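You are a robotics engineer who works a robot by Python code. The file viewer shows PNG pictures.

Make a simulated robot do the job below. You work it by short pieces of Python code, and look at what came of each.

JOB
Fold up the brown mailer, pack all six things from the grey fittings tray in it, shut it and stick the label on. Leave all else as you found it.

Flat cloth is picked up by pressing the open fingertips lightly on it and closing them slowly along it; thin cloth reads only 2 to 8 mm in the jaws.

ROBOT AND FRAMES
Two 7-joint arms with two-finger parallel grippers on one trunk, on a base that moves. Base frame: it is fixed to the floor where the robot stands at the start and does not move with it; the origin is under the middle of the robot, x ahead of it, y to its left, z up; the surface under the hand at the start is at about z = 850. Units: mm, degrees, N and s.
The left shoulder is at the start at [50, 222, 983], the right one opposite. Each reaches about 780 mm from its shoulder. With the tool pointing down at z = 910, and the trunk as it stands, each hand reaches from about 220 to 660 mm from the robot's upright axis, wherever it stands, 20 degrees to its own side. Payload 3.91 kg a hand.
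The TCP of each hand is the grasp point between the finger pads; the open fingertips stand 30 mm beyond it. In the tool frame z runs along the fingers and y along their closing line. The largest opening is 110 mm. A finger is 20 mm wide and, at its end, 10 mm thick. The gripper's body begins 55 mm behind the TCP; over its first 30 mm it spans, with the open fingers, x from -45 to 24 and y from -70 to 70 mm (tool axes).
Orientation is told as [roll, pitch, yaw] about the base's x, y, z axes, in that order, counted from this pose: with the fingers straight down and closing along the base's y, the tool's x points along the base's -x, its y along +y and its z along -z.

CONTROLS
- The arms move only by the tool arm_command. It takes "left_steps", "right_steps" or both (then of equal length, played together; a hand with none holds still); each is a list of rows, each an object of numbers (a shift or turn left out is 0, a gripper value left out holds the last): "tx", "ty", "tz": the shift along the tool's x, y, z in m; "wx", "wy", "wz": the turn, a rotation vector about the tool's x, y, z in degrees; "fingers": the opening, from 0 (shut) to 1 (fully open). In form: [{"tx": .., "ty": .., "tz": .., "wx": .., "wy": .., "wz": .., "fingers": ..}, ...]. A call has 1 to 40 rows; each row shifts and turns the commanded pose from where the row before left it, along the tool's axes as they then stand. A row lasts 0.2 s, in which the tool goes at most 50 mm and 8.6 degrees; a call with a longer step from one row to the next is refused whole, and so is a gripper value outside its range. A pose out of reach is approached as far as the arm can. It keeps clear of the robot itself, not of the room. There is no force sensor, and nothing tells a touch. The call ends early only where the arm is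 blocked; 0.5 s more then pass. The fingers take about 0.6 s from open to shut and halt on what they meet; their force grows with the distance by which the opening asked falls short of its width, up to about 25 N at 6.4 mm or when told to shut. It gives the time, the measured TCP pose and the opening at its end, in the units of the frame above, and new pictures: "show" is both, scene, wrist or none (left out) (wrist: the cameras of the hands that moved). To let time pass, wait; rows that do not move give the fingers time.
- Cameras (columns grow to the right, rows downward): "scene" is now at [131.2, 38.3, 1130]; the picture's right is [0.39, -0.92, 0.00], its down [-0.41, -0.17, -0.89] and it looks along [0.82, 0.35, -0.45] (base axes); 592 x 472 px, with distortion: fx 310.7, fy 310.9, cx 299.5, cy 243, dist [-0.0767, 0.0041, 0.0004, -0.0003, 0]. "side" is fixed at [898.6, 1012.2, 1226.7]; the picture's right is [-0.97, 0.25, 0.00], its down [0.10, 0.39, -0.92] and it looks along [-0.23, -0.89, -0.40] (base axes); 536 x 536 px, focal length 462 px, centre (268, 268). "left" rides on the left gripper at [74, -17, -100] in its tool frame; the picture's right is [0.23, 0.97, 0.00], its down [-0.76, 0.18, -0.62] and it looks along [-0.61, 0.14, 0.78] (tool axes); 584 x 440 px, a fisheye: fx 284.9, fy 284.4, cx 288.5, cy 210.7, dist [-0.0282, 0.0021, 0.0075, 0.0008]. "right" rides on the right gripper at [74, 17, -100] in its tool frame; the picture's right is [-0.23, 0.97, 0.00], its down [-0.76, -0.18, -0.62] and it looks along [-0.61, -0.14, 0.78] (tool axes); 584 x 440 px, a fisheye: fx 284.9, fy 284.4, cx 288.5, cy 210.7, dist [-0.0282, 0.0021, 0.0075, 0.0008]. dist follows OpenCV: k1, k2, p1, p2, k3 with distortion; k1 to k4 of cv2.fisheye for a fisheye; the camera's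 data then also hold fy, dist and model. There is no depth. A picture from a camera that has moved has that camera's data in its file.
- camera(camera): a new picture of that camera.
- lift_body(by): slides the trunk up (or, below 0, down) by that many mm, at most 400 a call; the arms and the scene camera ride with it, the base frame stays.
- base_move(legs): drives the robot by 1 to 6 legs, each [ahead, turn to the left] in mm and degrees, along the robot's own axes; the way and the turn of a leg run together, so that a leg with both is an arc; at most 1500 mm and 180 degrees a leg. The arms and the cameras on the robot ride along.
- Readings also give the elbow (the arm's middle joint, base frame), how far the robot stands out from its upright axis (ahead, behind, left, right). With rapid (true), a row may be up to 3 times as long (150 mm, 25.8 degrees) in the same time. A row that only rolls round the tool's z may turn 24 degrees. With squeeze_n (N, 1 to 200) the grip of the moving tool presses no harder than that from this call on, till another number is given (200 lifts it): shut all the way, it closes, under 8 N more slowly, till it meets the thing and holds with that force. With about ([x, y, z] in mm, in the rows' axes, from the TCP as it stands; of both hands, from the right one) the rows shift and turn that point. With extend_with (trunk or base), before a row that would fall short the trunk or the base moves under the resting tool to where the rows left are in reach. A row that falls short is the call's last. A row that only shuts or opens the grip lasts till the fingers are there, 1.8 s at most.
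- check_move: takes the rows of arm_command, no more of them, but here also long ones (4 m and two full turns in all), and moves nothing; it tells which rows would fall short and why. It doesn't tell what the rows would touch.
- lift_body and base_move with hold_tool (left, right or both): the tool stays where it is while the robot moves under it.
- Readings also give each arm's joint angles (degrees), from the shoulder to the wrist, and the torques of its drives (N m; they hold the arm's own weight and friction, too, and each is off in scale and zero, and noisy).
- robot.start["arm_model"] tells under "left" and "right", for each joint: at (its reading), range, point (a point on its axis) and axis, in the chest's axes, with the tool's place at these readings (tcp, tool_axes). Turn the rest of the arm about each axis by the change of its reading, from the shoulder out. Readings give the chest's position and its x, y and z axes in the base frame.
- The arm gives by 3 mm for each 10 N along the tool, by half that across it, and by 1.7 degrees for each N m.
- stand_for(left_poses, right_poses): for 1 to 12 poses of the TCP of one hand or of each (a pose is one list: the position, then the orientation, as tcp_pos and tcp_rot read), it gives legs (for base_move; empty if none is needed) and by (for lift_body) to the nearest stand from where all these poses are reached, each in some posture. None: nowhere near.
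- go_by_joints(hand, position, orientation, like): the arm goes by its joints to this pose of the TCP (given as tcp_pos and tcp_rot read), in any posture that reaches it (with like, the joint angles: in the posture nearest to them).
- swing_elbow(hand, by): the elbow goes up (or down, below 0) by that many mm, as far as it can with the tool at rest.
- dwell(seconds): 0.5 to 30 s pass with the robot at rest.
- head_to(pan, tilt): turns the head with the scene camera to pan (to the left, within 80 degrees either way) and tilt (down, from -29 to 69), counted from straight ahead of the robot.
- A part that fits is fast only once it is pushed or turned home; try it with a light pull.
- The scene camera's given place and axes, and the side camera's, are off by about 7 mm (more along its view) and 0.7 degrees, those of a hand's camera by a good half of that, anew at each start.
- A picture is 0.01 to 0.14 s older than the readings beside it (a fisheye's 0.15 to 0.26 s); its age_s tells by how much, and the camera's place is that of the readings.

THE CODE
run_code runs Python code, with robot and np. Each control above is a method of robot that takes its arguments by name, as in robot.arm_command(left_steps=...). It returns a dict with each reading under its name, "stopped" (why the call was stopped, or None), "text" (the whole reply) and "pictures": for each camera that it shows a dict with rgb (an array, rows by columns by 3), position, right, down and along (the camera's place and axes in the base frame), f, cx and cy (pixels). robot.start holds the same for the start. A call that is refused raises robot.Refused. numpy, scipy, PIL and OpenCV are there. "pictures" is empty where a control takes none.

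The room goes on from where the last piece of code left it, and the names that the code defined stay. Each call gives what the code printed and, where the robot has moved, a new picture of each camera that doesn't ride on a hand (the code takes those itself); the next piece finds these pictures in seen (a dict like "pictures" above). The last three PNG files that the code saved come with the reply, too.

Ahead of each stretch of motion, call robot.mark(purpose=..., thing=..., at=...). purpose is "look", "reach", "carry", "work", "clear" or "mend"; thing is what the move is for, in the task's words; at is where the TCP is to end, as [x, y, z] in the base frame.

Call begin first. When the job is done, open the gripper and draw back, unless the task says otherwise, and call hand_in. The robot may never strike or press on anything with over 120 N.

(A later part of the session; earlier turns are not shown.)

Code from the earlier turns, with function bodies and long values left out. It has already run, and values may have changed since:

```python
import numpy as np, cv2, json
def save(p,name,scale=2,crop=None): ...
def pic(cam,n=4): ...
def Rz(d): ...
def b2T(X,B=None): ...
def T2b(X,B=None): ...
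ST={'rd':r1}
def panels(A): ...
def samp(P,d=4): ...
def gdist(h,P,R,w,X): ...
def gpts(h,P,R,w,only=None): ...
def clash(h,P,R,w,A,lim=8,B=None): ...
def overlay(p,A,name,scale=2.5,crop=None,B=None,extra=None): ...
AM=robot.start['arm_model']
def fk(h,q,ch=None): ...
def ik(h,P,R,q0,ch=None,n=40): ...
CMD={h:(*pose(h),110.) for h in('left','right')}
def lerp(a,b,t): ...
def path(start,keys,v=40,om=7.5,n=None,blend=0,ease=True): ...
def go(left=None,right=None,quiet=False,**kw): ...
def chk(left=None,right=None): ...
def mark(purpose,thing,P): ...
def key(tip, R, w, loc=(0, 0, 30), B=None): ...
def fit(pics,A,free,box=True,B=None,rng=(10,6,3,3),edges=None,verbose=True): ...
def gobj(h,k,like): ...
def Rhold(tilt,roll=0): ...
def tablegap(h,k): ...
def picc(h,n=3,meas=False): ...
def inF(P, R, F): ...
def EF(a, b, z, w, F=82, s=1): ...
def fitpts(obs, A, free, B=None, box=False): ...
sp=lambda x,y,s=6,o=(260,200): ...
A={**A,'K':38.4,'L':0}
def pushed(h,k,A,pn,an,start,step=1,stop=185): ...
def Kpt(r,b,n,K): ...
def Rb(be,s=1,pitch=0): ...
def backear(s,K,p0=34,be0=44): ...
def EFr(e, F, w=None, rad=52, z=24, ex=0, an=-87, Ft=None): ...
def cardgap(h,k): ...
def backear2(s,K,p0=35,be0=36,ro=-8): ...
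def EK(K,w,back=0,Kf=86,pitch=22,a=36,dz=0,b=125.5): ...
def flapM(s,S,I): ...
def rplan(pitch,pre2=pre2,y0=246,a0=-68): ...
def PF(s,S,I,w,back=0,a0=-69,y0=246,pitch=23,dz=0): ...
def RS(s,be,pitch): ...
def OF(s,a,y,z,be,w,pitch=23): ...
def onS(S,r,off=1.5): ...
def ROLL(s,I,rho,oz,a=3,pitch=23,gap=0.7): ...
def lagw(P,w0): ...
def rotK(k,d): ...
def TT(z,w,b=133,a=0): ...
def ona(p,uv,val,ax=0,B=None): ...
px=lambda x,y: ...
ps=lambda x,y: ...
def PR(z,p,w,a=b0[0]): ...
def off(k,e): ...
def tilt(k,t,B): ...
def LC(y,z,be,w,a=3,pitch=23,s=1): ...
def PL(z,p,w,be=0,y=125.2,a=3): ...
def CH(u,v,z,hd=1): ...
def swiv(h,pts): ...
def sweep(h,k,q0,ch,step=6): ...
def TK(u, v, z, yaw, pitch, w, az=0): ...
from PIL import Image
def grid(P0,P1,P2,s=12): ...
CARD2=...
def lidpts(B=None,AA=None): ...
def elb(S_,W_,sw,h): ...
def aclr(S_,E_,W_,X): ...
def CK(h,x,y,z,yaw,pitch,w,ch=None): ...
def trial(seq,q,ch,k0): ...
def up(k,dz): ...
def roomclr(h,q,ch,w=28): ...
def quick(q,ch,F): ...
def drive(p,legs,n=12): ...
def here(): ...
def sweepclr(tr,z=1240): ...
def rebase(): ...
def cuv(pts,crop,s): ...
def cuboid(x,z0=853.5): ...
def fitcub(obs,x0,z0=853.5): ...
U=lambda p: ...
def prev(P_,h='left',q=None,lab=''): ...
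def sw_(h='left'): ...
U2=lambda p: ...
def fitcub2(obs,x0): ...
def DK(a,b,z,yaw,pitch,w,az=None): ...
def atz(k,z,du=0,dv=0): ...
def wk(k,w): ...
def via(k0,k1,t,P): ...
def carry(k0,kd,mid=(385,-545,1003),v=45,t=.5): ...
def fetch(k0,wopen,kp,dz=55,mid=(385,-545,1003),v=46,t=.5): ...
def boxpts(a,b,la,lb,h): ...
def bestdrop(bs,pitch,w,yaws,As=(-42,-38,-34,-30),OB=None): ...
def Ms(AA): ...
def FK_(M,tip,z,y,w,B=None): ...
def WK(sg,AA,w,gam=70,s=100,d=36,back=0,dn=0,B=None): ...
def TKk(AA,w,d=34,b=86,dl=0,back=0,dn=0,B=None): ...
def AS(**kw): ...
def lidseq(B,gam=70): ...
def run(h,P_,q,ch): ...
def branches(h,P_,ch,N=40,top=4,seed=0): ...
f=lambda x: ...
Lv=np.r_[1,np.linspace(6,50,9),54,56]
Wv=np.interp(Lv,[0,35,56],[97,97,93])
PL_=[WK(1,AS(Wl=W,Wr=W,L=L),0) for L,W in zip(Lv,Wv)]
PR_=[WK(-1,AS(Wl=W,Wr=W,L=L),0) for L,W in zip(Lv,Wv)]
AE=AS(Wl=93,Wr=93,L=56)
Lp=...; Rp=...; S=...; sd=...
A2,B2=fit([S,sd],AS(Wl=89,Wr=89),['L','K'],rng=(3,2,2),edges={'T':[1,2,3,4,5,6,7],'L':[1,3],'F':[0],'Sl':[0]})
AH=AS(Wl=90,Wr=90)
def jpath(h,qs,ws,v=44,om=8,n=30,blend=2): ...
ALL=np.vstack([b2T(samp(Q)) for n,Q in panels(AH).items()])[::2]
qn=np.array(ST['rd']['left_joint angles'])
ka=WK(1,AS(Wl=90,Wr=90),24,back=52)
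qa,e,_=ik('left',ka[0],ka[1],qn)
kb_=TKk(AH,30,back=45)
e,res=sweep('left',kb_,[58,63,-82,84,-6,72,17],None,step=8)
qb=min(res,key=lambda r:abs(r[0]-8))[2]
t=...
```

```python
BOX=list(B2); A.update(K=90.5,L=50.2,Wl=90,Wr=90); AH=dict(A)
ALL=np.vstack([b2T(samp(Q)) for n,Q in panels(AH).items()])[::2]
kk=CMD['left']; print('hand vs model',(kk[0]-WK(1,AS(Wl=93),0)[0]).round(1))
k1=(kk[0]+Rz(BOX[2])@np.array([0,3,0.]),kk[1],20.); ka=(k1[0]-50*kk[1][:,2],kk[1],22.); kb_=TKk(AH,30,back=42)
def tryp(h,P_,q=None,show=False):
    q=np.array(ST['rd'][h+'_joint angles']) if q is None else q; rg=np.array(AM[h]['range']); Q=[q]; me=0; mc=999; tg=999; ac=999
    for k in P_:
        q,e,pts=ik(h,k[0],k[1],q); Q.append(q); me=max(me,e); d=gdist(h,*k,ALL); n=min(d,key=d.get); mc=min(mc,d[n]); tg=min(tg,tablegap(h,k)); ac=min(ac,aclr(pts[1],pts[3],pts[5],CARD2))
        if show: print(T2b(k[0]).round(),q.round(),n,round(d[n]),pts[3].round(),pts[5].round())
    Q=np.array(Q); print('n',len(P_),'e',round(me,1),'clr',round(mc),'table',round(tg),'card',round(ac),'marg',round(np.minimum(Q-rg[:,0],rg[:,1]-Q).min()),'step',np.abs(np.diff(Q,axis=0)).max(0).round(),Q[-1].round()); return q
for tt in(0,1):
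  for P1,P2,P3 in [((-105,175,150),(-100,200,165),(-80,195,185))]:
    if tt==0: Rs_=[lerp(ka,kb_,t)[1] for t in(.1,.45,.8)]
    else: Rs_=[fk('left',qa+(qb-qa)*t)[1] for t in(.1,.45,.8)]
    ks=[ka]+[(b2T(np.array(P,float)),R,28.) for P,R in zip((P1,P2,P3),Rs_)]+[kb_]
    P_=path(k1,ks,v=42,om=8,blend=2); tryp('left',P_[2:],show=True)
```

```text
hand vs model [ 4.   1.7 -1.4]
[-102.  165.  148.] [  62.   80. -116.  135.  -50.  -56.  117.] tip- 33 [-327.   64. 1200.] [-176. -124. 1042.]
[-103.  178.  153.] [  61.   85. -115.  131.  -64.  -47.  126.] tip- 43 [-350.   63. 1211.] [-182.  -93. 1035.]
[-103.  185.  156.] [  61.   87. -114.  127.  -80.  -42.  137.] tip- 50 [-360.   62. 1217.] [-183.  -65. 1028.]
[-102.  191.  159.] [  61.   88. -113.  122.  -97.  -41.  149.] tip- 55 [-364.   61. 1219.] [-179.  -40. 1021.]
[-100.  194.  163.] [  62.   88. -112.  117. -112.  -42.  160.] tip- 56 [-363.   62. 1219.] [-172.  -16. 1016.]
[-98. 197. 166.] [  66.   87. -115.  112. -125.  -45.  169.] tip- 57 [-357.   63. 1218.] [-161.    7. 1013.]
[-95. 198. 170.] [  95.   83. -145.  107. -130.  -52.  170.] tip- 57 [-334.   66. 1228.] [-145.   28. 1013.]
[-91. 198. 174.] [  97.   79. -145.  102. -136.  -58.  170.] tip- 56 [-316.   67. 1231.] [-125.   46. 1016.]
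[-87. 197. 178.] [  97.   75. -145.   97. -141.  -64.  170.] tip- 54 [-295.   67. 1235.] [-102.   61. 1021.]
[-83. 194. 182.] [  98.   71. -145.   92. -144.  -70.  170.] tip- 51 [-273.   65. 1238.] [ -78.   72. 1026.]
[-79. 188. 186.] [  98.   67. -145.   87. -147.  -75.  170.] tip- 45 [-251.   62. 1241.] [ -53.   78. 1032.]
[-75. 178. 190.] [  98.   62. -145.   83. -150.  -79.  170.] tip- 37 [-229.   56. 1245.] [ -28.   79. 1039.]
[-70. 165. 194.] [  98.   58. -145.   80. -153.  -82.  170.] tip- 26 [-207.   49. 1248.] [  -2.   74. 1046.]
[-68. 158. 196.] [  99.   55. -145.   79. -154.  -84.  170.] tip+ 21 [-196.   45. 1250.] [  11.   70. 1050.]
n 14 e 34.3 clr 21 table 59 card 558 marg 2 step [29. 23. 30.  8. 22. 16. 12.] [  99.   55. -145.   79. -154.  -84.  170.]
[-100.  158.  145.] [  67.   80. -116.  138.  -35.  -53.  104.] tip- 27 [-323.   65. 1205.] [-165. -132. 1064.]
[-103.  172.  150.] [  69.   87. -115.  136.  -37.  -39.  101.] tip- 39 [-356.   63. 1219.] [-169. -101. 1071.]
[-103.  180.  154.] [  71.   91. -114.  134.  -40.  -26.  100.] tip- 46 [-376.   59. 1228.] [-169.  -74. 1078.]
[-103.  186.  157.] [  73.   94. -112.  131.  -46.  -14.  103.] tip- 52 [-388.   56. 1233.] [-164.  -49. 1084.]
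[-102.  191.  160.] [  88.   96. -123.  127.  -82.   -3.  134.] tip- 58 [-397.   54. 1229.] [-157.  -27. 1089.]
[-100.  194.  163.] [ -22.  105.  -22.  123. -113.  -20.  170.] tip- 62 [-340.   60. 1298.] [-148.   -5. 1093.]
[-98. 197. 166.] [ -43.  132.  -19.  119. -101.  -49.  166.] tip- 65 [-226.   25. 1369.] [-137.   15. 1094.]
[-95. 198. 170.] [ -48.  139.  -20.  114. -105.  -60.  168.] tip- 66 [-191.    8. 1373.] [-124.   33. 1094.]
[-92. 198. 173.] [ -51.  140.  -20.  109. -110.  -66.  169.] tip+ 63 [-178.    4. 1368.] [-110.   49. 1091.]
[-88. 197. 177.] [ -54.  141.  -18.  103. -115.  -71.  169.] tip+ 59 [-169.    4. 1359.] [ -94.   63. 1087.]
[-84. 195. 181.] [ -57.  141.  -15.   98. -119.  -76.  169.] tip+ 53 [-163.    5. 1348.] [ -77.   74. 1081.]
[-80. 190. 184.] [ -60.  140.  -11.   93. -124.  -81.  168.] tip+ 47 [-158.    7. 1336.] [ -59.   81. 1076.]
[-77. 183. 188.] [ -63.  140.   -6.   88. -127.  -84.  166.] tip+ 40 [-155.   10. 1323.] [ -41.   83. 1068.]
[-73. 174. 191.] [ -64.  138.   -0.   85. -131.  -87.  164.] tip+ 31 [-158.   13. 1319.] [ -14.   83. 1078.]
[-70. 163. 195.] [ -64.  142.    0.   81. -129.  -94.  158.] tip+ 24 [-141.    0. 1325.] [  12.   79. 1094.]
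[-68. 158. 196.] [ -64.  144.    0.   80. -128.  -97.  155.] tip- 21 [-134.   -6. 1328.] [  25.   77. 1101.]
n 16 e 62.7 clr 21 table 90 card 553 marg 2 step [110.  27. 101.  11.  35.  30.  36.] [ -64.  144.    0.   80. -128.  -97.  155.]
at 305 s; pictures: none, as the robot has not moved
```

```python
out=[]
for P1 in [(-105,200,160),(-105,230,165),(-120,230,175),(-90,250,170),(-120,200,190),(-110,260,190)]:
  for t in(0,.15,.3):
    R1=fk('left',qa+(qb-qa)*t)[1] if t else ka[1]
    F1=(b2T(np.array(P1,float)),R1,28.); P_=path(k1,[ka,F1],v=42,om=8,blend=1); q=qn
    for k in P_: q,e,_=ik('left',k[0],k[1],q)
    for back in(50,80):
        kb2=TKk(AH,30,back=back); q2,e2,_=ik('left',kb2[0],kb2[1],[62,66,-88,76,-3,81,12],n=80)
        cb=tg=999;L_=0;Pp=None
        for s in np.linspace(0,1,11):
            P,R,pts,_=fk('left',q+(q2-q)*s); cb=min(cb,min(gdist('left',P,R,28.,ALL[::2]).values())); tg=min(tg,tablegap('left',(P,R,28.)))
            if Pp is not None: L_+=np.linalg.norm(P-Pp)
            Pp=P
        out.append((round(min(cb,28)-0.04*(L_+np.linalg.norm(F1[0]-ka[0])+back)),P1,t,back,round(cb),round(tg),round(L_),q.round().tolist(),q2.round().tolist()))
for o in sorted(out,reverse=True)[:8]: print(o)
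```

```text
(18, (-120, 200, 190), 0.3, 80, 45, 85, 77, [58.0, 102.0, -90.0, 134.0, -7.0, -3.0, 65.0], [62.0, 65.0, -88.0, 72.0, -2.0, 87.0, 13.0])
(17, (-105, 200, 160), 0.3, 80, 41, 72, 107, [71.0, 97.0, -106.0, 129.0, -31.0, -4.0, 86.0], [62.0, 65.0, -88.0, 72.0, -2.0, 87.0, 13.0])
(16, (-120, 200, 190), 0.15, 80, 35, 73, 128, [73.0, 101.0, -109.0, 141.0, -23.0, -25.0, 88.0], [62.0, 65.0, -88.0, 72.0, -2.0, 87.0, 13.0])
(15, (-90, 250, 170), 0.3, 80, 54, 92, 105, [94.0, 100.0, -122.0, 120.0, -42.0, 9.0, 98.0], [62.0, 65.0, -88.0, 72.0, -2.0, 87.0, 13.0])
(15, (-90, 250, 170), 0.3, 50, 27, 86, 120, [94.0, 100.0, -122.0, 120.0, -42.0, 9.0, 98.0], [62.0, 65.0, -88.0, 77.0, -2.0, 81.0, 13.0])
(15, (-105, 230, 165), 0.3, 80, 52, 87, 125, [90.0, 101.0, -121.0, 125.0, -51.0, 5.0, 104.0], [62.0, 65.0, -88.0, 72.0, -2.0, 87.0, 13.0])
(15, (-120, 230, 175), 0.3, 80, 52, 87, 121, [82.0, 104.0, -113.0, 128.0, -44.0, 6.0, 98.0], [62.0, 65.0, -88.0, 72.0, -2.0, 87.0, 13.0])
(14, (-90, 250, 170), 0.15, 80, 47, 75, 141, [74.0, 99.0, -109.0, 128.0, -35.0, -15.0, 102.0], [62.0, 65.0, -88.0, 72.0, -2.0, 87.0, 13.0])
at 305 s; pictures: none, as the robot has not moved
```

```python
F1=(b2T(np.array([-118,205,185.])),fk('left',qa+(qb-qa)*.15)[1],28.)
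P_=[k1]+path(k1,[ka,F1],v=42,om=8,blend=1); tryp('left',P_[2:]); print(chk(left=P_))
mark('reach',"lid's tuck flap",TKk(AH,30,b=91)[0]); go(left=P_)
q=np.array(ST['rd']['left_joint angles'])
kb2=TKk(AH,28,b=91,back=62); q2,e2,_=ik('left',kb2[0],kb2[1],[62,66,-88,76,-3,81,12],n=80); print(q2.round())
print([(round(min(gdist('left',*fk('left',q+(q2-q)*s)[:2],28.,ALL).values()))) for s in np.linspace(0,1,11)])
```

```text
n 4 e 0.2 clr 11 table 108 card 510 marg 4 step [ 4. 14.  2. 11.  4. 19.  7.] [  73.  101. -110.  139.  -25.  -24.   90.]
every row is in reach
left P [ -14.7  -79.4 1036.3] err [ 0.1 -1.7  1.3] [ 0.2 -0.2  0. ] w 28.1 q [  75.  101. -111.  140.  -23.  -24.   88.] elb [-422.   44. 1240.] card 663 tq [3.47, 2.64, 4.05, 1.89, -0.56, -0.12, 0.04]
right P [ 117.8 -377.5  967. ] err [-0.8 -1.3 -0.8] [ 0.1 -0.2  0.1] w 2.2 q [  85.    2. -131.  113.   12. -105.  138.] elb [  91. -585. 1201.] card 163 tq [9.98, 0.05, 4.28, 1.16, -0.19, -0.34, 0.16]
t 307.2 chest [-301.9 -458.8 1236.3] stopped None
[ 62.  66. -88.  74.  -2.  84.  14.]
[66, 65, 54, 46, 40, 36, 32, 28, 28, 33, 42]
at 307 s; pictures: scene, side
```

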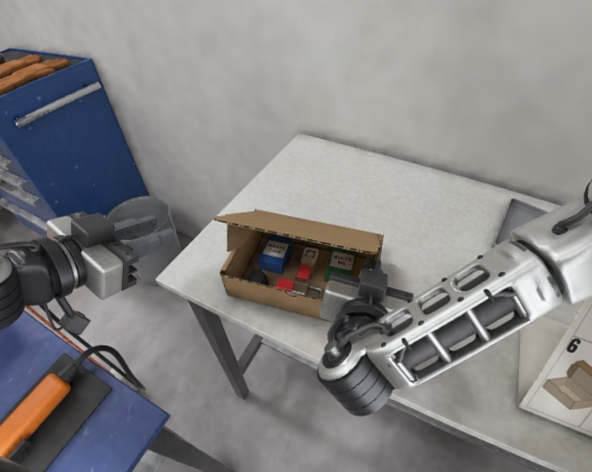

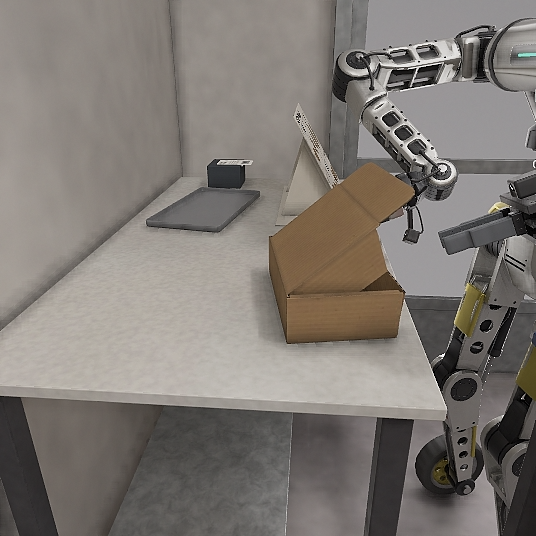

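```python
gobj('left',kb2,q2)
S=pic('scene',3); sd=pic('side',3); Lp=picc('left',3)
A2,B2=fit([S,Lp],A,['L','K','T','F'],rng=(4,3,2),edges={'T':[1,2,3,4,5,6,7],'L':[1,3],'F':[0,1,2,6,7],'Sl':[0,1,3],'Wl':[4,5,6]})
Image.fromarray(overlay(Lp,A2,None,2,B=B2)).save('l.png'); Image.fromarray(overlay(S,A2,None,4,(170,160,440,380),B=B2)).save('a.png')
```

```text
left P [  37.4  -89.2 1047.3] err [-0.9  0.4  1. ] [ 0.  -0.1  0.1] w 28.1 q [ 60.  66. -85.  74.  -4.  84.  14.] elb [-253.   56. 1170.] card 663 tq [9.53, 7.35, 5.62, 0.97, 1.31, 0.31, -0.06]
right P [ 117.8 -377.5  967.2] err [-0.8 -1.3 -0.6] [ 0.1 -0.1  0.1] w 2.2 q [  85.    2. -131.  113.   12. -105.  138.] elb [  88. -585. 1198.] card 163 tq [10.05, 0.56, 4.36, 1.24, -0.29, -0.32, 0.18]
t 310.1 chest [-301.6 -459.8 1239.6] stopped None
fit box [ 140.  -255.2   10.2] {'L': np.float64(49.7), 'K': np.float64(90.8), 'T': np.float64(2.8), 'F': np.float64(88.5)} n [162, 92] med 0.58
at 310 s; pictures: scene, side, l.png, a.png
```

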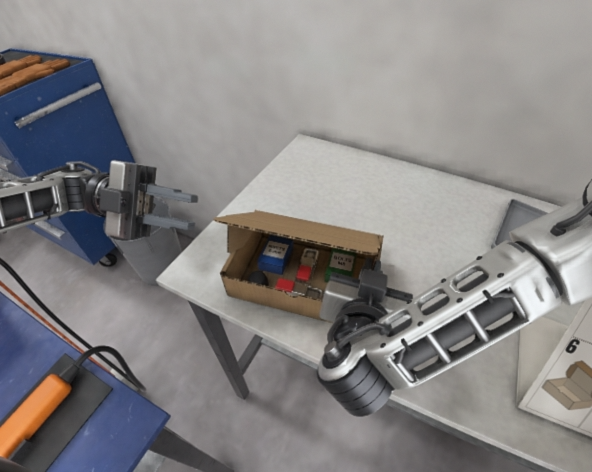

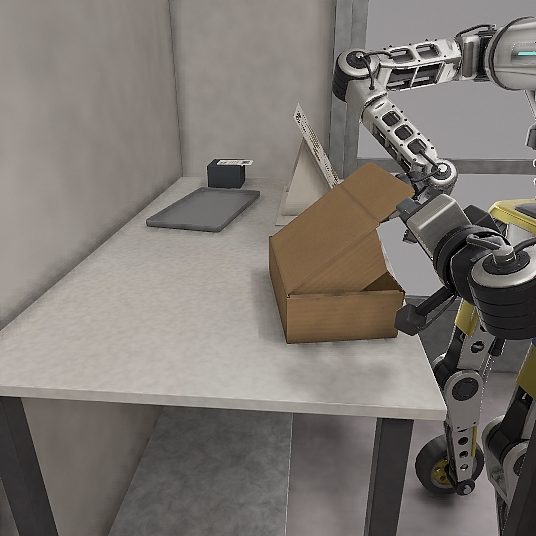

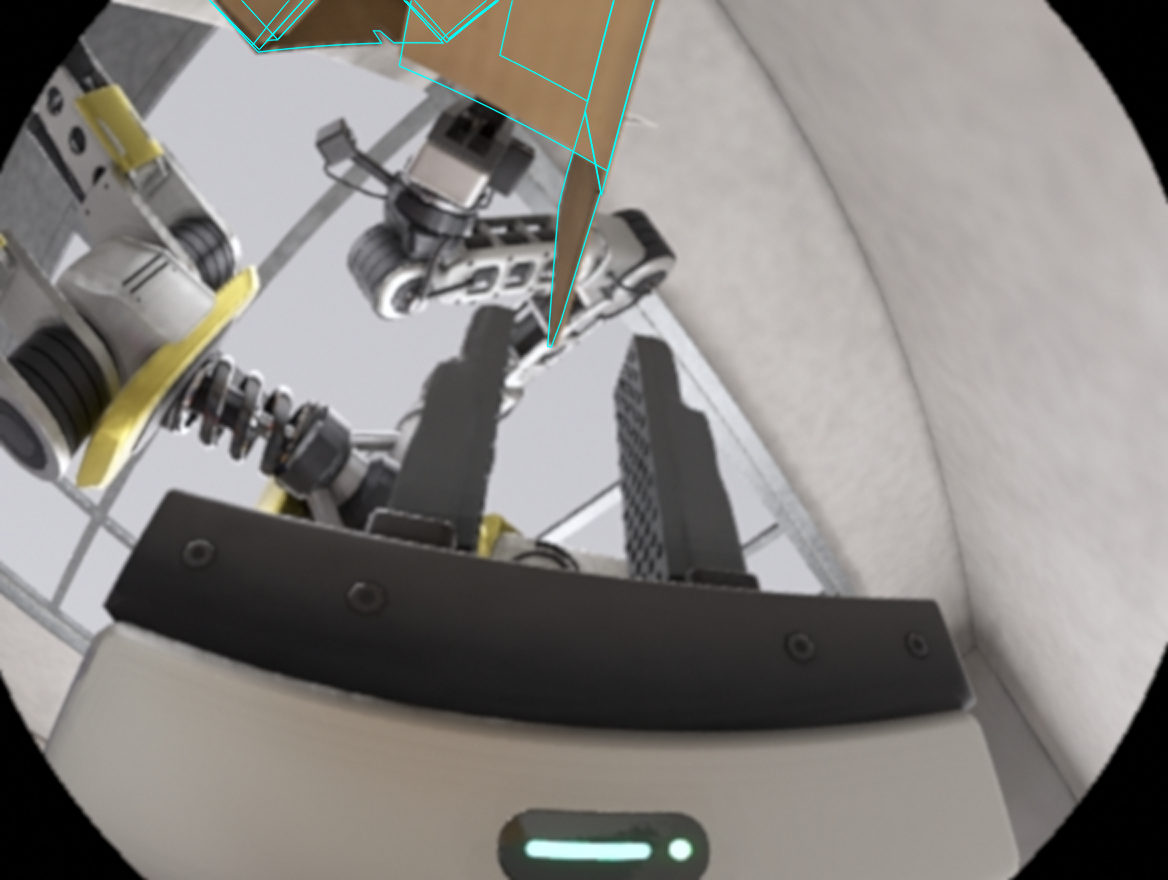

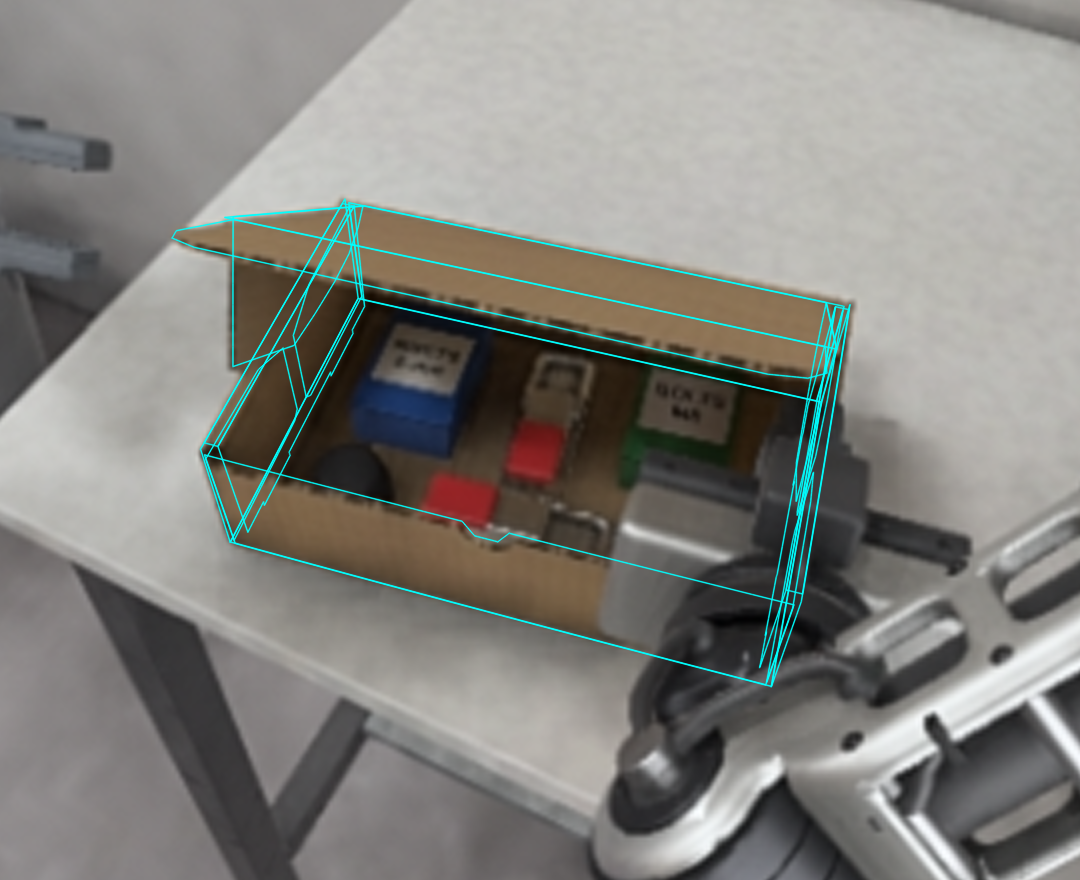

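```python
BOX=list(B2); A.update(K=90.8,L=49.9,T=2.0,F=86.5); AH=dict(A)
ALL=np.vstack([b2T(samp(Q)) for n,Q in panels(AH).items()])[::2]
DT=35; BT=90
t0=TKk(AH,26,d=DT,b=BT); P_=path(CMD['left'],[t0],v=30,n=3)
go(left=P_+[t0,wk(t0,0)])
kk=CMD['right']; r1=(kk[0]+Rz(BOX[2])@np.array([0,-3,0.]),kk[1],20.); r2=(r1[0]-52*kk[1][:,2],kk[1],20.)
def BK(a,b,z,yaw,pitch,w): return key((a,b,z),Rz(yaw)@Rhold(pitch),w)
rh=BK(-15,-45,235,15,30,0)
PR_=[r1]+path(r1,[r2,BK(-75,-190,150,10,60,10),BK(-35,-175,240,15,40,0),rh],v=44,om=8,blend=2); tryp('right',PR_[1:],show=True); print(chk(right=PR_))
```

```text
left P [  48.4 -148.7 1045.7] err [-1.5  0.7 -0.2] [-0.1 -0.   0. ] w 2.0 q [ 59.  64. -84.  84.  -5.  74.  13.] elb [-248.   50. 1162.] card 663 tq [9.4, 6.63, 5.47, 1.72, 1.09, 0.34, -0.08]
right P [ 117.8 -377.5  967.1] err [-0.8 -1.3 -0.7] [ 0.1 -0.1  0.1] w 2.2 q [  85.    2. -131.  113.   12. -105.  138.] elb [  89. -585. 1201.] card 163 tq [9.99, 0.23, 4.06, 1.35, -0.27, -0.4, 0.15]
t 311.5 chest [-301.7 -459.7 1239.6] stopped None
[ -61. -118.  124.] [  85.    2. -131.  116.   13. -109.  139.] tip+ 8 [  88. -582. 1201.] [ -77. -412. 1036.]
[ -91. -134.  140.] [  89.    2. -132.  126.   16. -111.  142.] tip+ 10 [  90. -584. 1221.] [ -99. -439. 1059.]
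[ -97. -167.  155.] [  93.   13. -133.  136.   12. -105.  136.] tip+ 37 [ 100. -640. 1241.] [ -90. -485. 1088.]
[ -92. -185.  178.] [  98.   25. -128.  142.   15.  -95.  126.] body 49 [  98. -700. 1266.] [ -69. -508. 1129.]
[ -80. -188.  209.] [ 107.   32. -123.  142.   30.  -82.  117.] fin+ 56 [  84. -736. 1307.] [ -39. -509. 1178.]
[ -63. -177.  241.] [ 117.   33. -119.  137.   49.  -71.  107.] tip+ 54 [  69. -744. 1347.] [ -12. -494. 1227.]
[ -49. -146.  258.] [ 120.   27. -116.  128.   64.  -66.   99.] tip+ 47 [  66. -717. 1369.] [  11. -457. 1258.]
[ -40. -107.  262.] [ 120.   20. -113.  119.   72.  -65.   95.] tip+ 50 [  68. -678. 1375.] [  22. -414. 1268.]
[-33. -68. 261.] [ 118.   12. -111.  110.   78.  -65.   91.] tip+ 52 [  69. -639. 1372.] [  30. -371. 1273.]
[-29. -49. 261.] [ 117.    9. -110.  104.   81.  -66.   89.] tip+ 54 [  69. -620. 1368.] [  34. -349. 1276.]
n 10 e 4.9 clr 8 table 50 card 113 marg 2 step [ 9. 12.  5. 10. 19. 13. 10.] [ 117.    9. -110.  104.   81.  -66.   89.]
every row is in reach
at 312 s; pictures: scene, side
```

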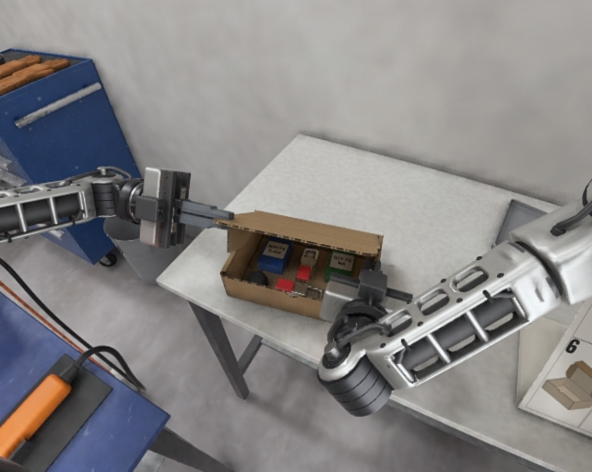

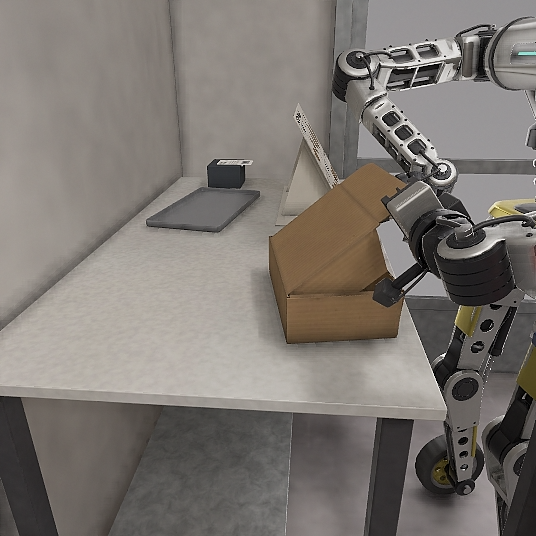

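```python
rh=BK(-25,-50,195,10,28,0)
PR_=[r1]+path(r1,[r2,BK(-62,-180,140,0,52,20),BK(-35,-175,215,5,35,10),BK(-28,-80,225,10,28,0),rh],v=44,om=8,blend=2); tryp('right',PR_[1:9],show=False)
Tv=np.r_[5,np.linspace(11,96,13),101,103]; Lv=np.interp(Tv,[0,50,103],[49.9,49.9,59])
PL_=[CMD['left']]*5+[TKk(AS(T=T,L=L),0,d=DT,b=BT) for T,L in zip(Tv,Lv)]
t=chk(left=PL_,right=PR_); print(t,len(PR_),len(PL_)); print(run('left',PL_,ST['rd']['left_joint angles'],None)[:2],run('right',PR_,ST['rd']['right_joint angles'],None)[:2])
for i in range(5,len(PL_),2):
    AA=AS(T=Tv[i-5],L=Lv[i-5]); print(i,[c for c in clash('left',*PL_[i],AA,12) if not c.startswith('T/')],clash('right',*PR_[min(i,len(PR_)-1)],AA,22),tablegap('left',PL_[i]))
```

```text
n 8 e 0.2 clr 6 table 51 card 113 marg 5 step [ 7.  8.  5.  8. 15. 10. 11.] [ 114.   18. -109.  115.   76.  -71.   97.]
every row is in reach 11 21
(array([ 40.2,  52.9, -64.5,  69.7, -17.4,  80.6, -97.7]), 'e0 m34(q6) low120') (array([ 108.2,    8.3, -107.9,  104.9,   74.8,  -71.6,   95.4]), 'e0 m5(q6) card104/163')
5 [] [] 96.9
7 [] [] 107.5
9 [] [] 103.5
11 [] ['L/tip+:17', 'T/tip+:17'] 92.4
13 [] ['L/tip+:22', 'T/tip+:22'] 72.2
15 ['Wl/fin-:7'] [] 58.0
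17 ['Wl/fin-:3'] [] 52.6
19 ['Wl/tip-:-0'] [] 54.9
at 312 s; pictures: scene, side
```

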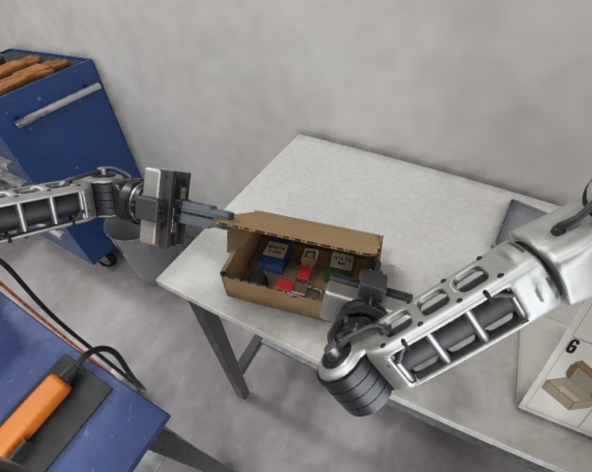

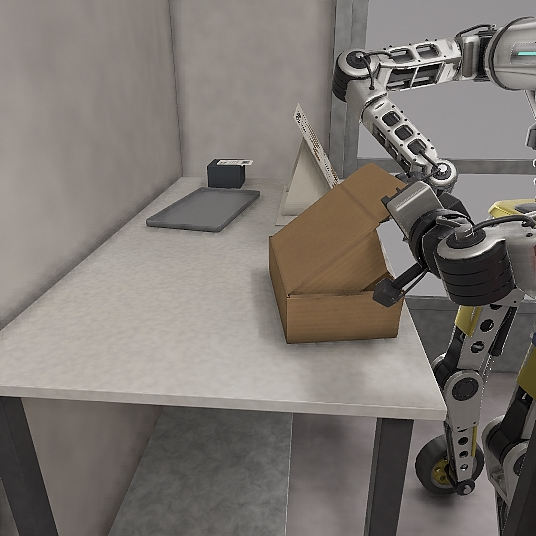

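```python
rh=BK(-25,-50,203,10,28,0); rm=(r1[0]-22*kk[1][:,2],kk[1],20.)
PR_=[r1,rm]+path(rm,[(r1[0]-62*kk[1][:,2],kk[1],20.),BK(-68,-180,145,0,52,20),BK(-35,-175,220,5,35,10),BK(-28,-80,230,10,28,0),rh],v=44,om=8,blend=2,ease=False); tryp('right',PR_[2:9],show=False)
PL_=[CMD['left']]*5+[TKk(AS(T=T,L=L),0,d=DT,b=BT) for T,L in zip(Tv,Lv)]
t=chk(left=PL_,right=PR_); print(t)
if t.startswith('every'):
    mark('work',"lid's tuck flap, folded down",PL_[-1][0]); go(left=PL_,right=PR_); A.update(T=103,L=59)
    S=pic('scene',3); sd=pic('side',3); Lp=picc('left',3); Rp=picc('right',3)
    Image.fromarray(overlay(Lp,A,None,2)).save('l.png'); Image.fromarray(overlay(Rp,A,None,2)).save('r.png'); Image.fromarray(overlay(sd,A,None,4,(250,170,470,360))).save('b.png')
```

```text
n 7 e 0.3 clr 15 table 88 card 136 marg 3 step [ 8. 10.  5. 12. 17. 11. 14.] [ 117.   14. -111.  112.   79.  -69.   95.]
every row is in reach
left P [  52.2 -149.2  971.5] err [-0.8 -0.4  1. ] [0.1 0.8 0.2] w 2.2 q [ 40.  54. -65.  71. -17.  80. -97.] elb [-238.   23. 1100.] card 663 tq [11.3, 7.6, 6.33, 1.61, 1.48, 0.34, -0.48]
right P [ 110.7 -314.6 1078.3] err [-0.3 -1.  -1.2] [0.1 0.  0.2] w 0.0 q [ 103.   10. -102.  105.   72.  -78.   93.] elb [  92. -620. 1304.] card 222 tq [12.38, 1.52, 6.24, -1.03, -0.35, -0.14, 0.07]
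t 316.1 chest [-301.4 -459.8 1239.4] stopped None
at 316 s; pictures: scene, side, l.png, r.png, b.png
```

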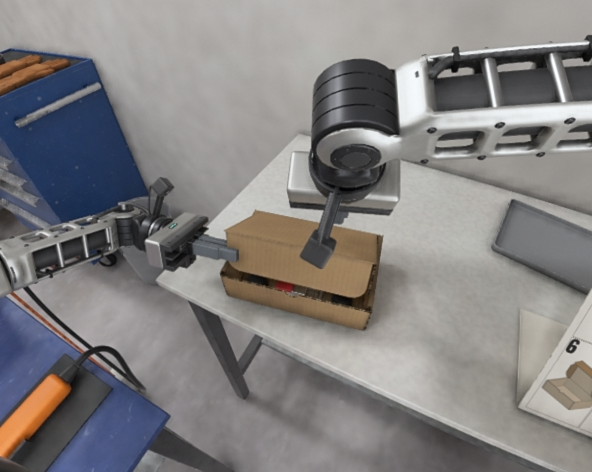

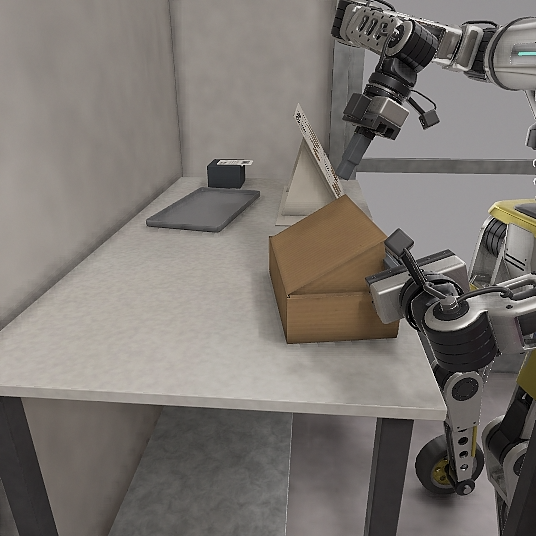

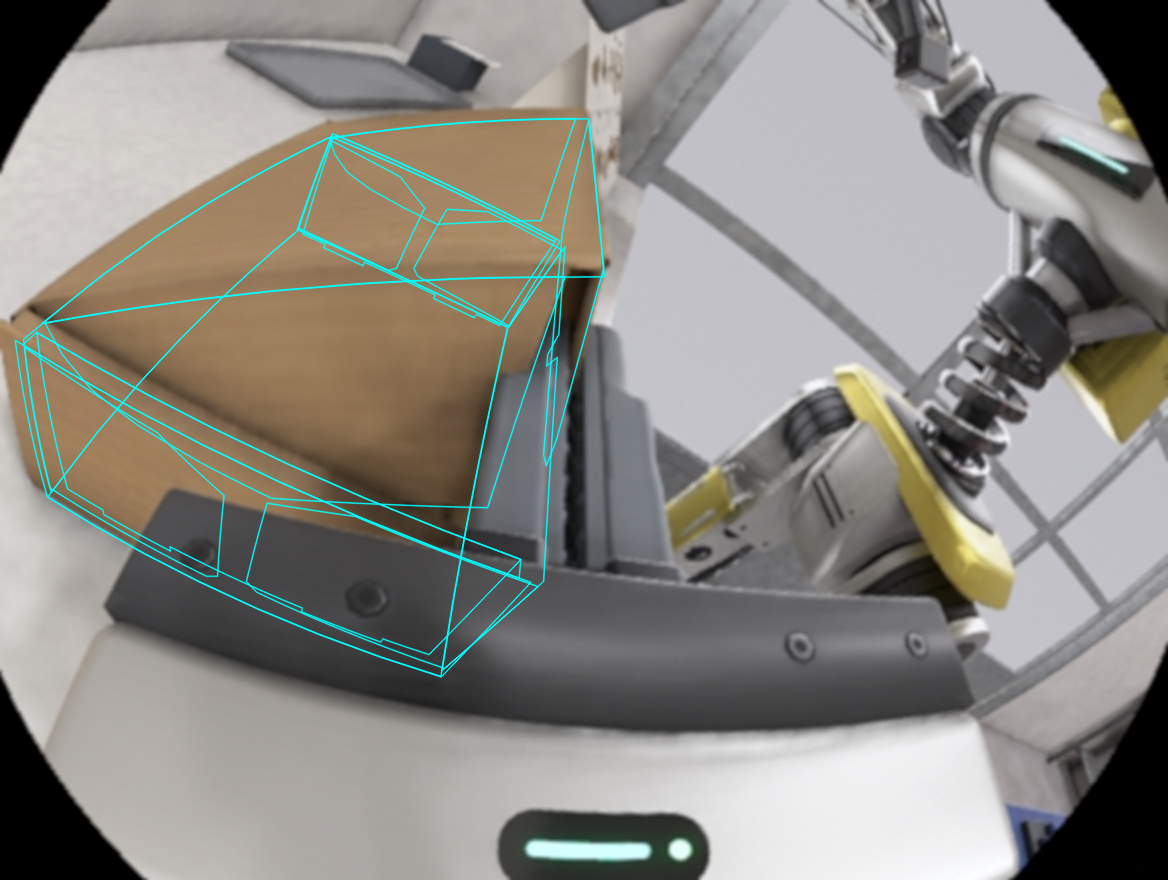

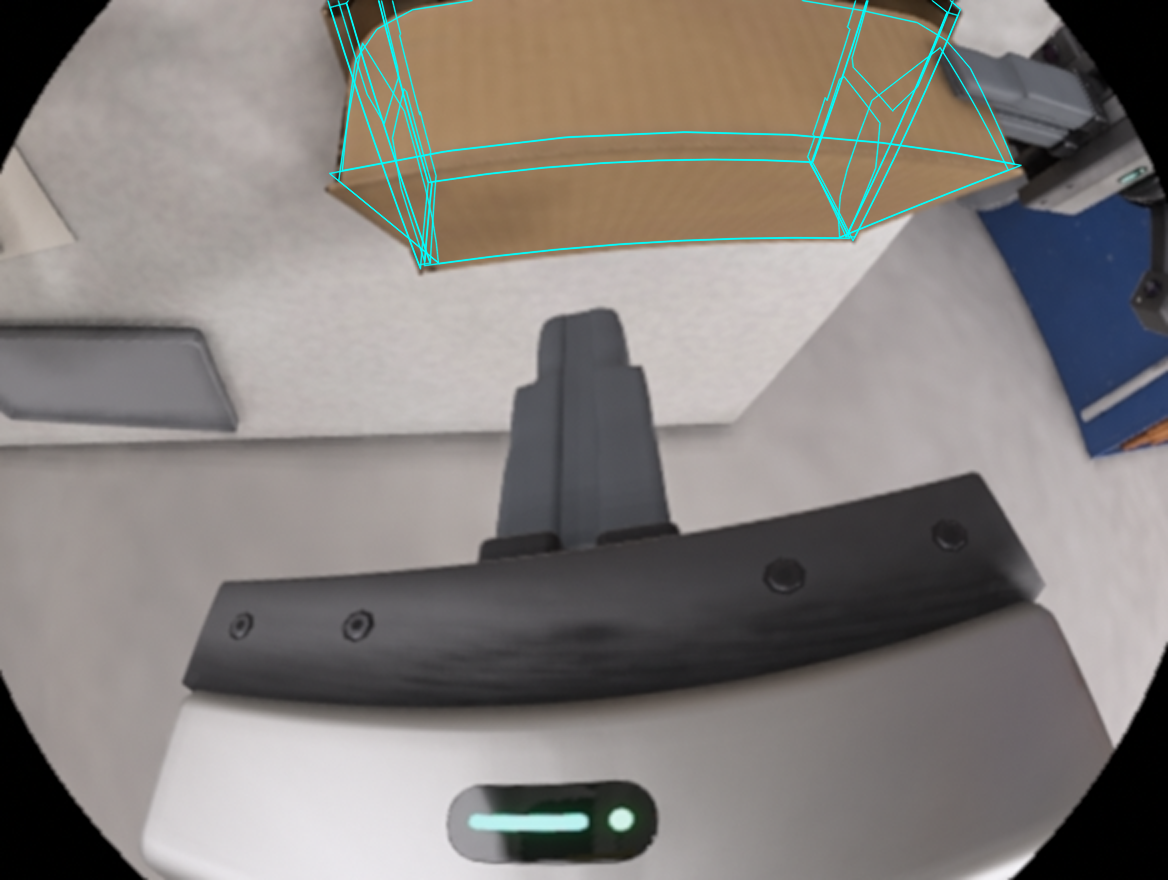

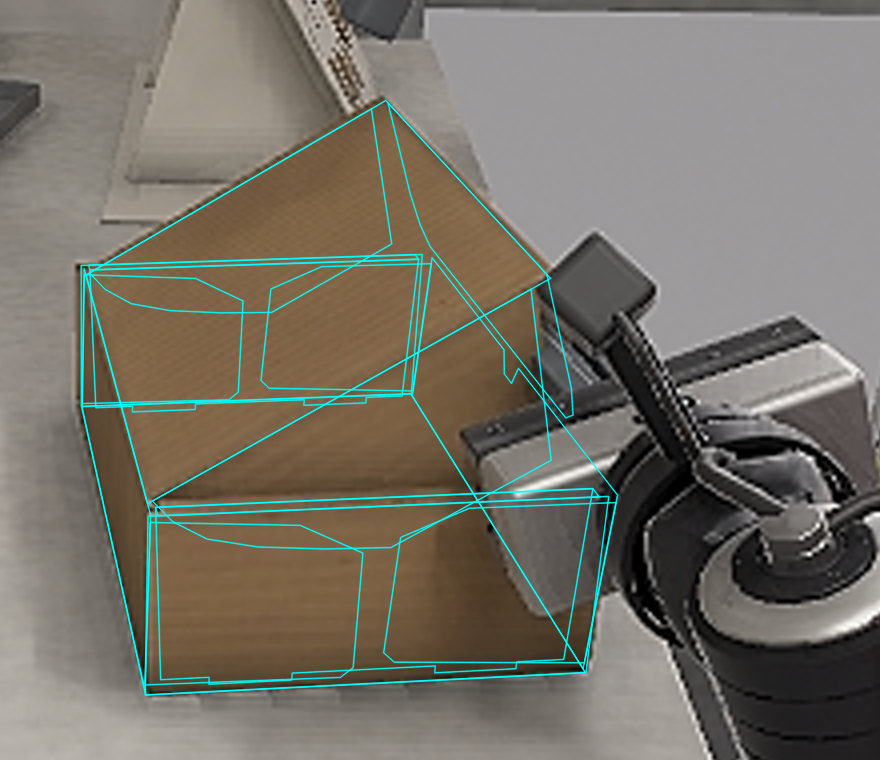

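```python
A2,B2=fit([S,Rp,sd,Lp],A,['L','K','T','F'],rng=(4,3,2),edges={'T':[1,2,3,4,5,6,7],'L':[0,1,2,3],'F':[0,1,2,6,7],'Sl':[0,1,3],'Sr':[2]})
Image.fromarray(overlay(S,A2,None,5,(190,180,410,350),B=B2)).save('a.png'); save(S,'b.png',5,(190,180,410,350))
for L in (59,63,66,69,72):
    Pn=panels({**A2,'L':A2['L']+L-59}); print(L,'tuck tip',Pn['T'][4].round(1),'wall top',Pn['F'][2].round(1),[c for c in clash('left',*TKk(AS(T=103,L=L),0,d=DT,b=BT),{**A2,'L':A2['L']+L-59},14,B=B2) if c[0] in 'FSRI'])
```

```text
fit box [ 140.6 -256.1   10.6] {'L': np.float64(57.6), 'K': np.float64(90.6), 'T': np.float64(93.0), 'F': np.float64(87.5)} n [243, 100, 129, 57] med 0.49
59 tuck tip [-86.   95.   99.5] wall top [-85.5 125.5  73.6] []
63 tuck tip [-87.4  95.   87.8] wall top [-85.5 125.5  73.6] []
66 tuck tip [-87.9  95.   78.9] wall top [-85.5 125.5  73.6] ['Sl/fin-:14', 'Rl/fin-:14', 'Il/fin-:14']
69 tuck tip [-88.  95.  70.] wall top [-85.5 125.5  73.6] ['F/fin+:11', 'Fl/fin-:11', 'Sl/fin-:7', 'Rl/fin-:7', 'Il/fin-:7']
72 tuck tip [-87.5  95.   61.2] wall top [-85.5 125.5  73.6] ['F/fin+:2', 'Fl/fin-:3', 'Sl/fin-:-1', 'Rl/fin-:-1', 'Il/fin-:-0']
at 316 s; pictures: a.png, b.png
```

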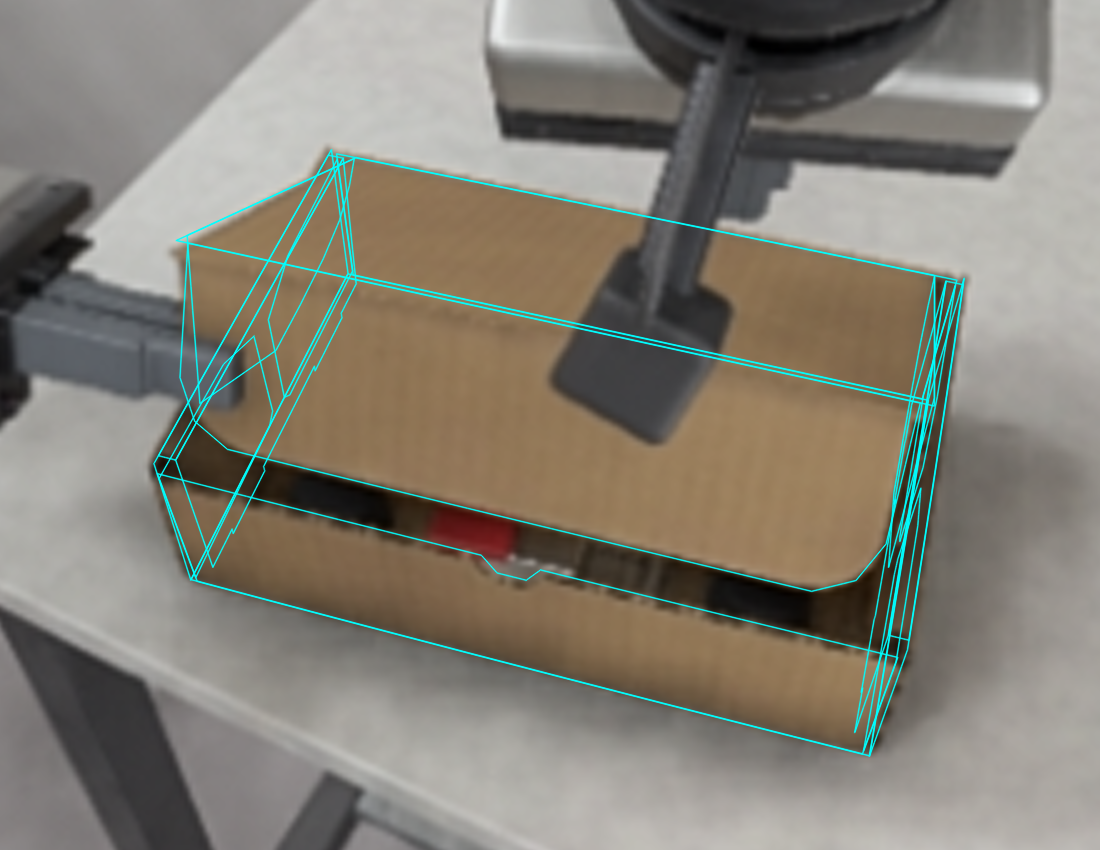

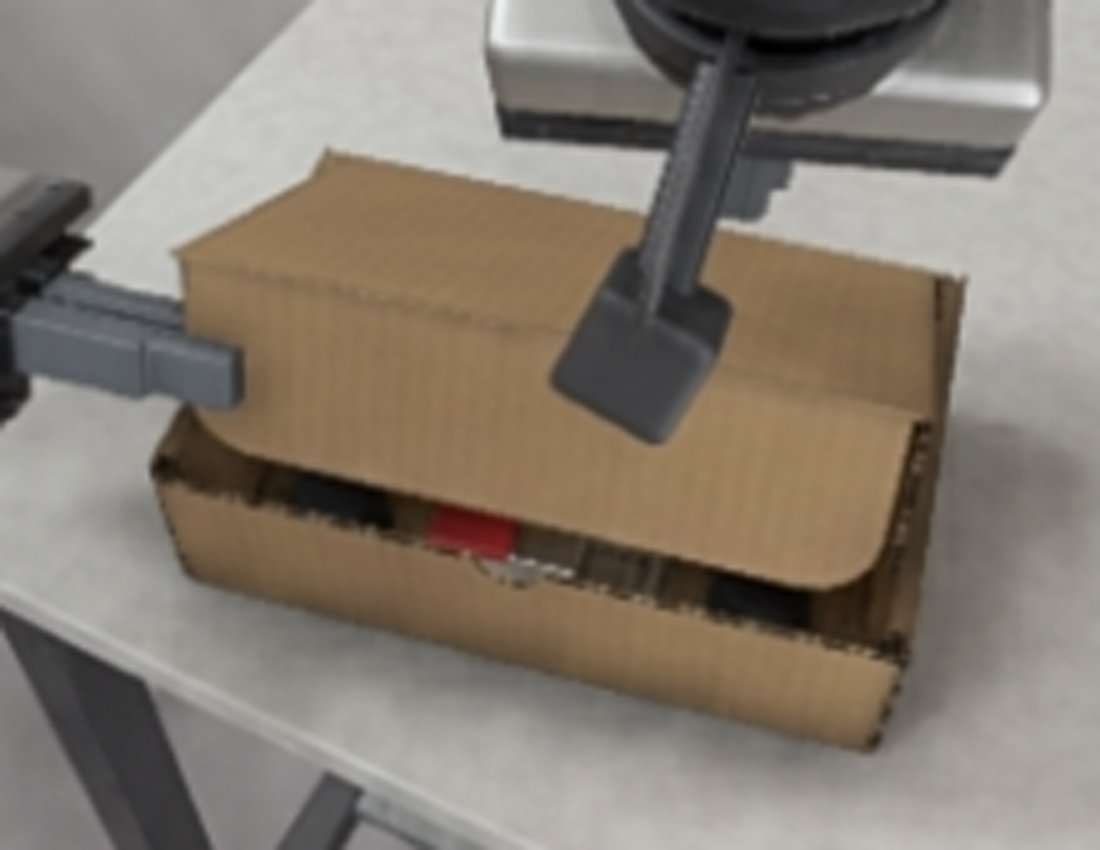

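```python
Lv=[61,64,67,69,70]
PL_=[TKk(AS(T=104,L=L),0,d=DT,b=BT) for L in Lv]
def lidpt(s,b,h,AA): return (Ms(AA)['L']@np.array([155+s,b,1-1.2-h,1.]))[:3]
def PKk(s,b,h,AA,pitch=20,yaw=10,w=0):
    # lowest fingertip edge h above the lid's outer face
    R=Rz(yaw)@Rhold(pitch); p=lidpt(s,b,h,AA); k=key(p,R,w); n=-Ms(AA)['L'][:3,2]; n=Rz(BOX[2])@n
    G=gpts('right',*k,only=['tip+','tip-']); return (k[0]-n*((G-b2T(p))@n).min(),k[1],k[2])
AE=AS(T=104,L=70); rh2=PKk(135,-15,8,AE)
PR_=path(CMD['right'],[rh2],n=6); print(T2b(rh2[0]).round(),clash('right',*rh2,AE,15))
mark('work',"lid's tuck flap, into the mailer behind the front wall",PL_[-1][0]); go(left=PL_,right=PR_); A.update(AE)
S=pic('scene',3); sd=pic('side',3); Lp=picc('left',3); Rp=picc('right',3)
Image.fromarray(overlay(Rp,A,None,2)).save('r.png'); save(S,'b.png',5,(190,180,410,350)); save(Lp,'l.png',2)
```

```text
[-51. -17. 161.] ['L/tip+:9']
left P [  46.9 -150.1  941.5] err [-0.6 -0.2  0.2] [0.2 0.9 0.4] w 2.4 q [  37.   51.  -63.   66.  -19.   82. -111.] elb [-239.   16. 1083.] card 661 tq [10.21, 8.41, 5.03, 2.95, 1.36, 0.71, -0.42]
right P [  91.9 -280.8 1009.3] err [-0.8 -0.1 -2.2] [-0.1 -0.  -0.1] w 0.0 q [  95.    2. -104.   95.   73.  -75.   92.] elb [  89. -576. 1260.] card 201 tq [13.06, 1.56, 6.36, -0.14, -0.26, -0.1, 0.12]
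t 317.7 chest [-299.2 -460.4 1239.2] stopped None
at 318 s; pictures: scene, side, r.png, b.png, l.png
```

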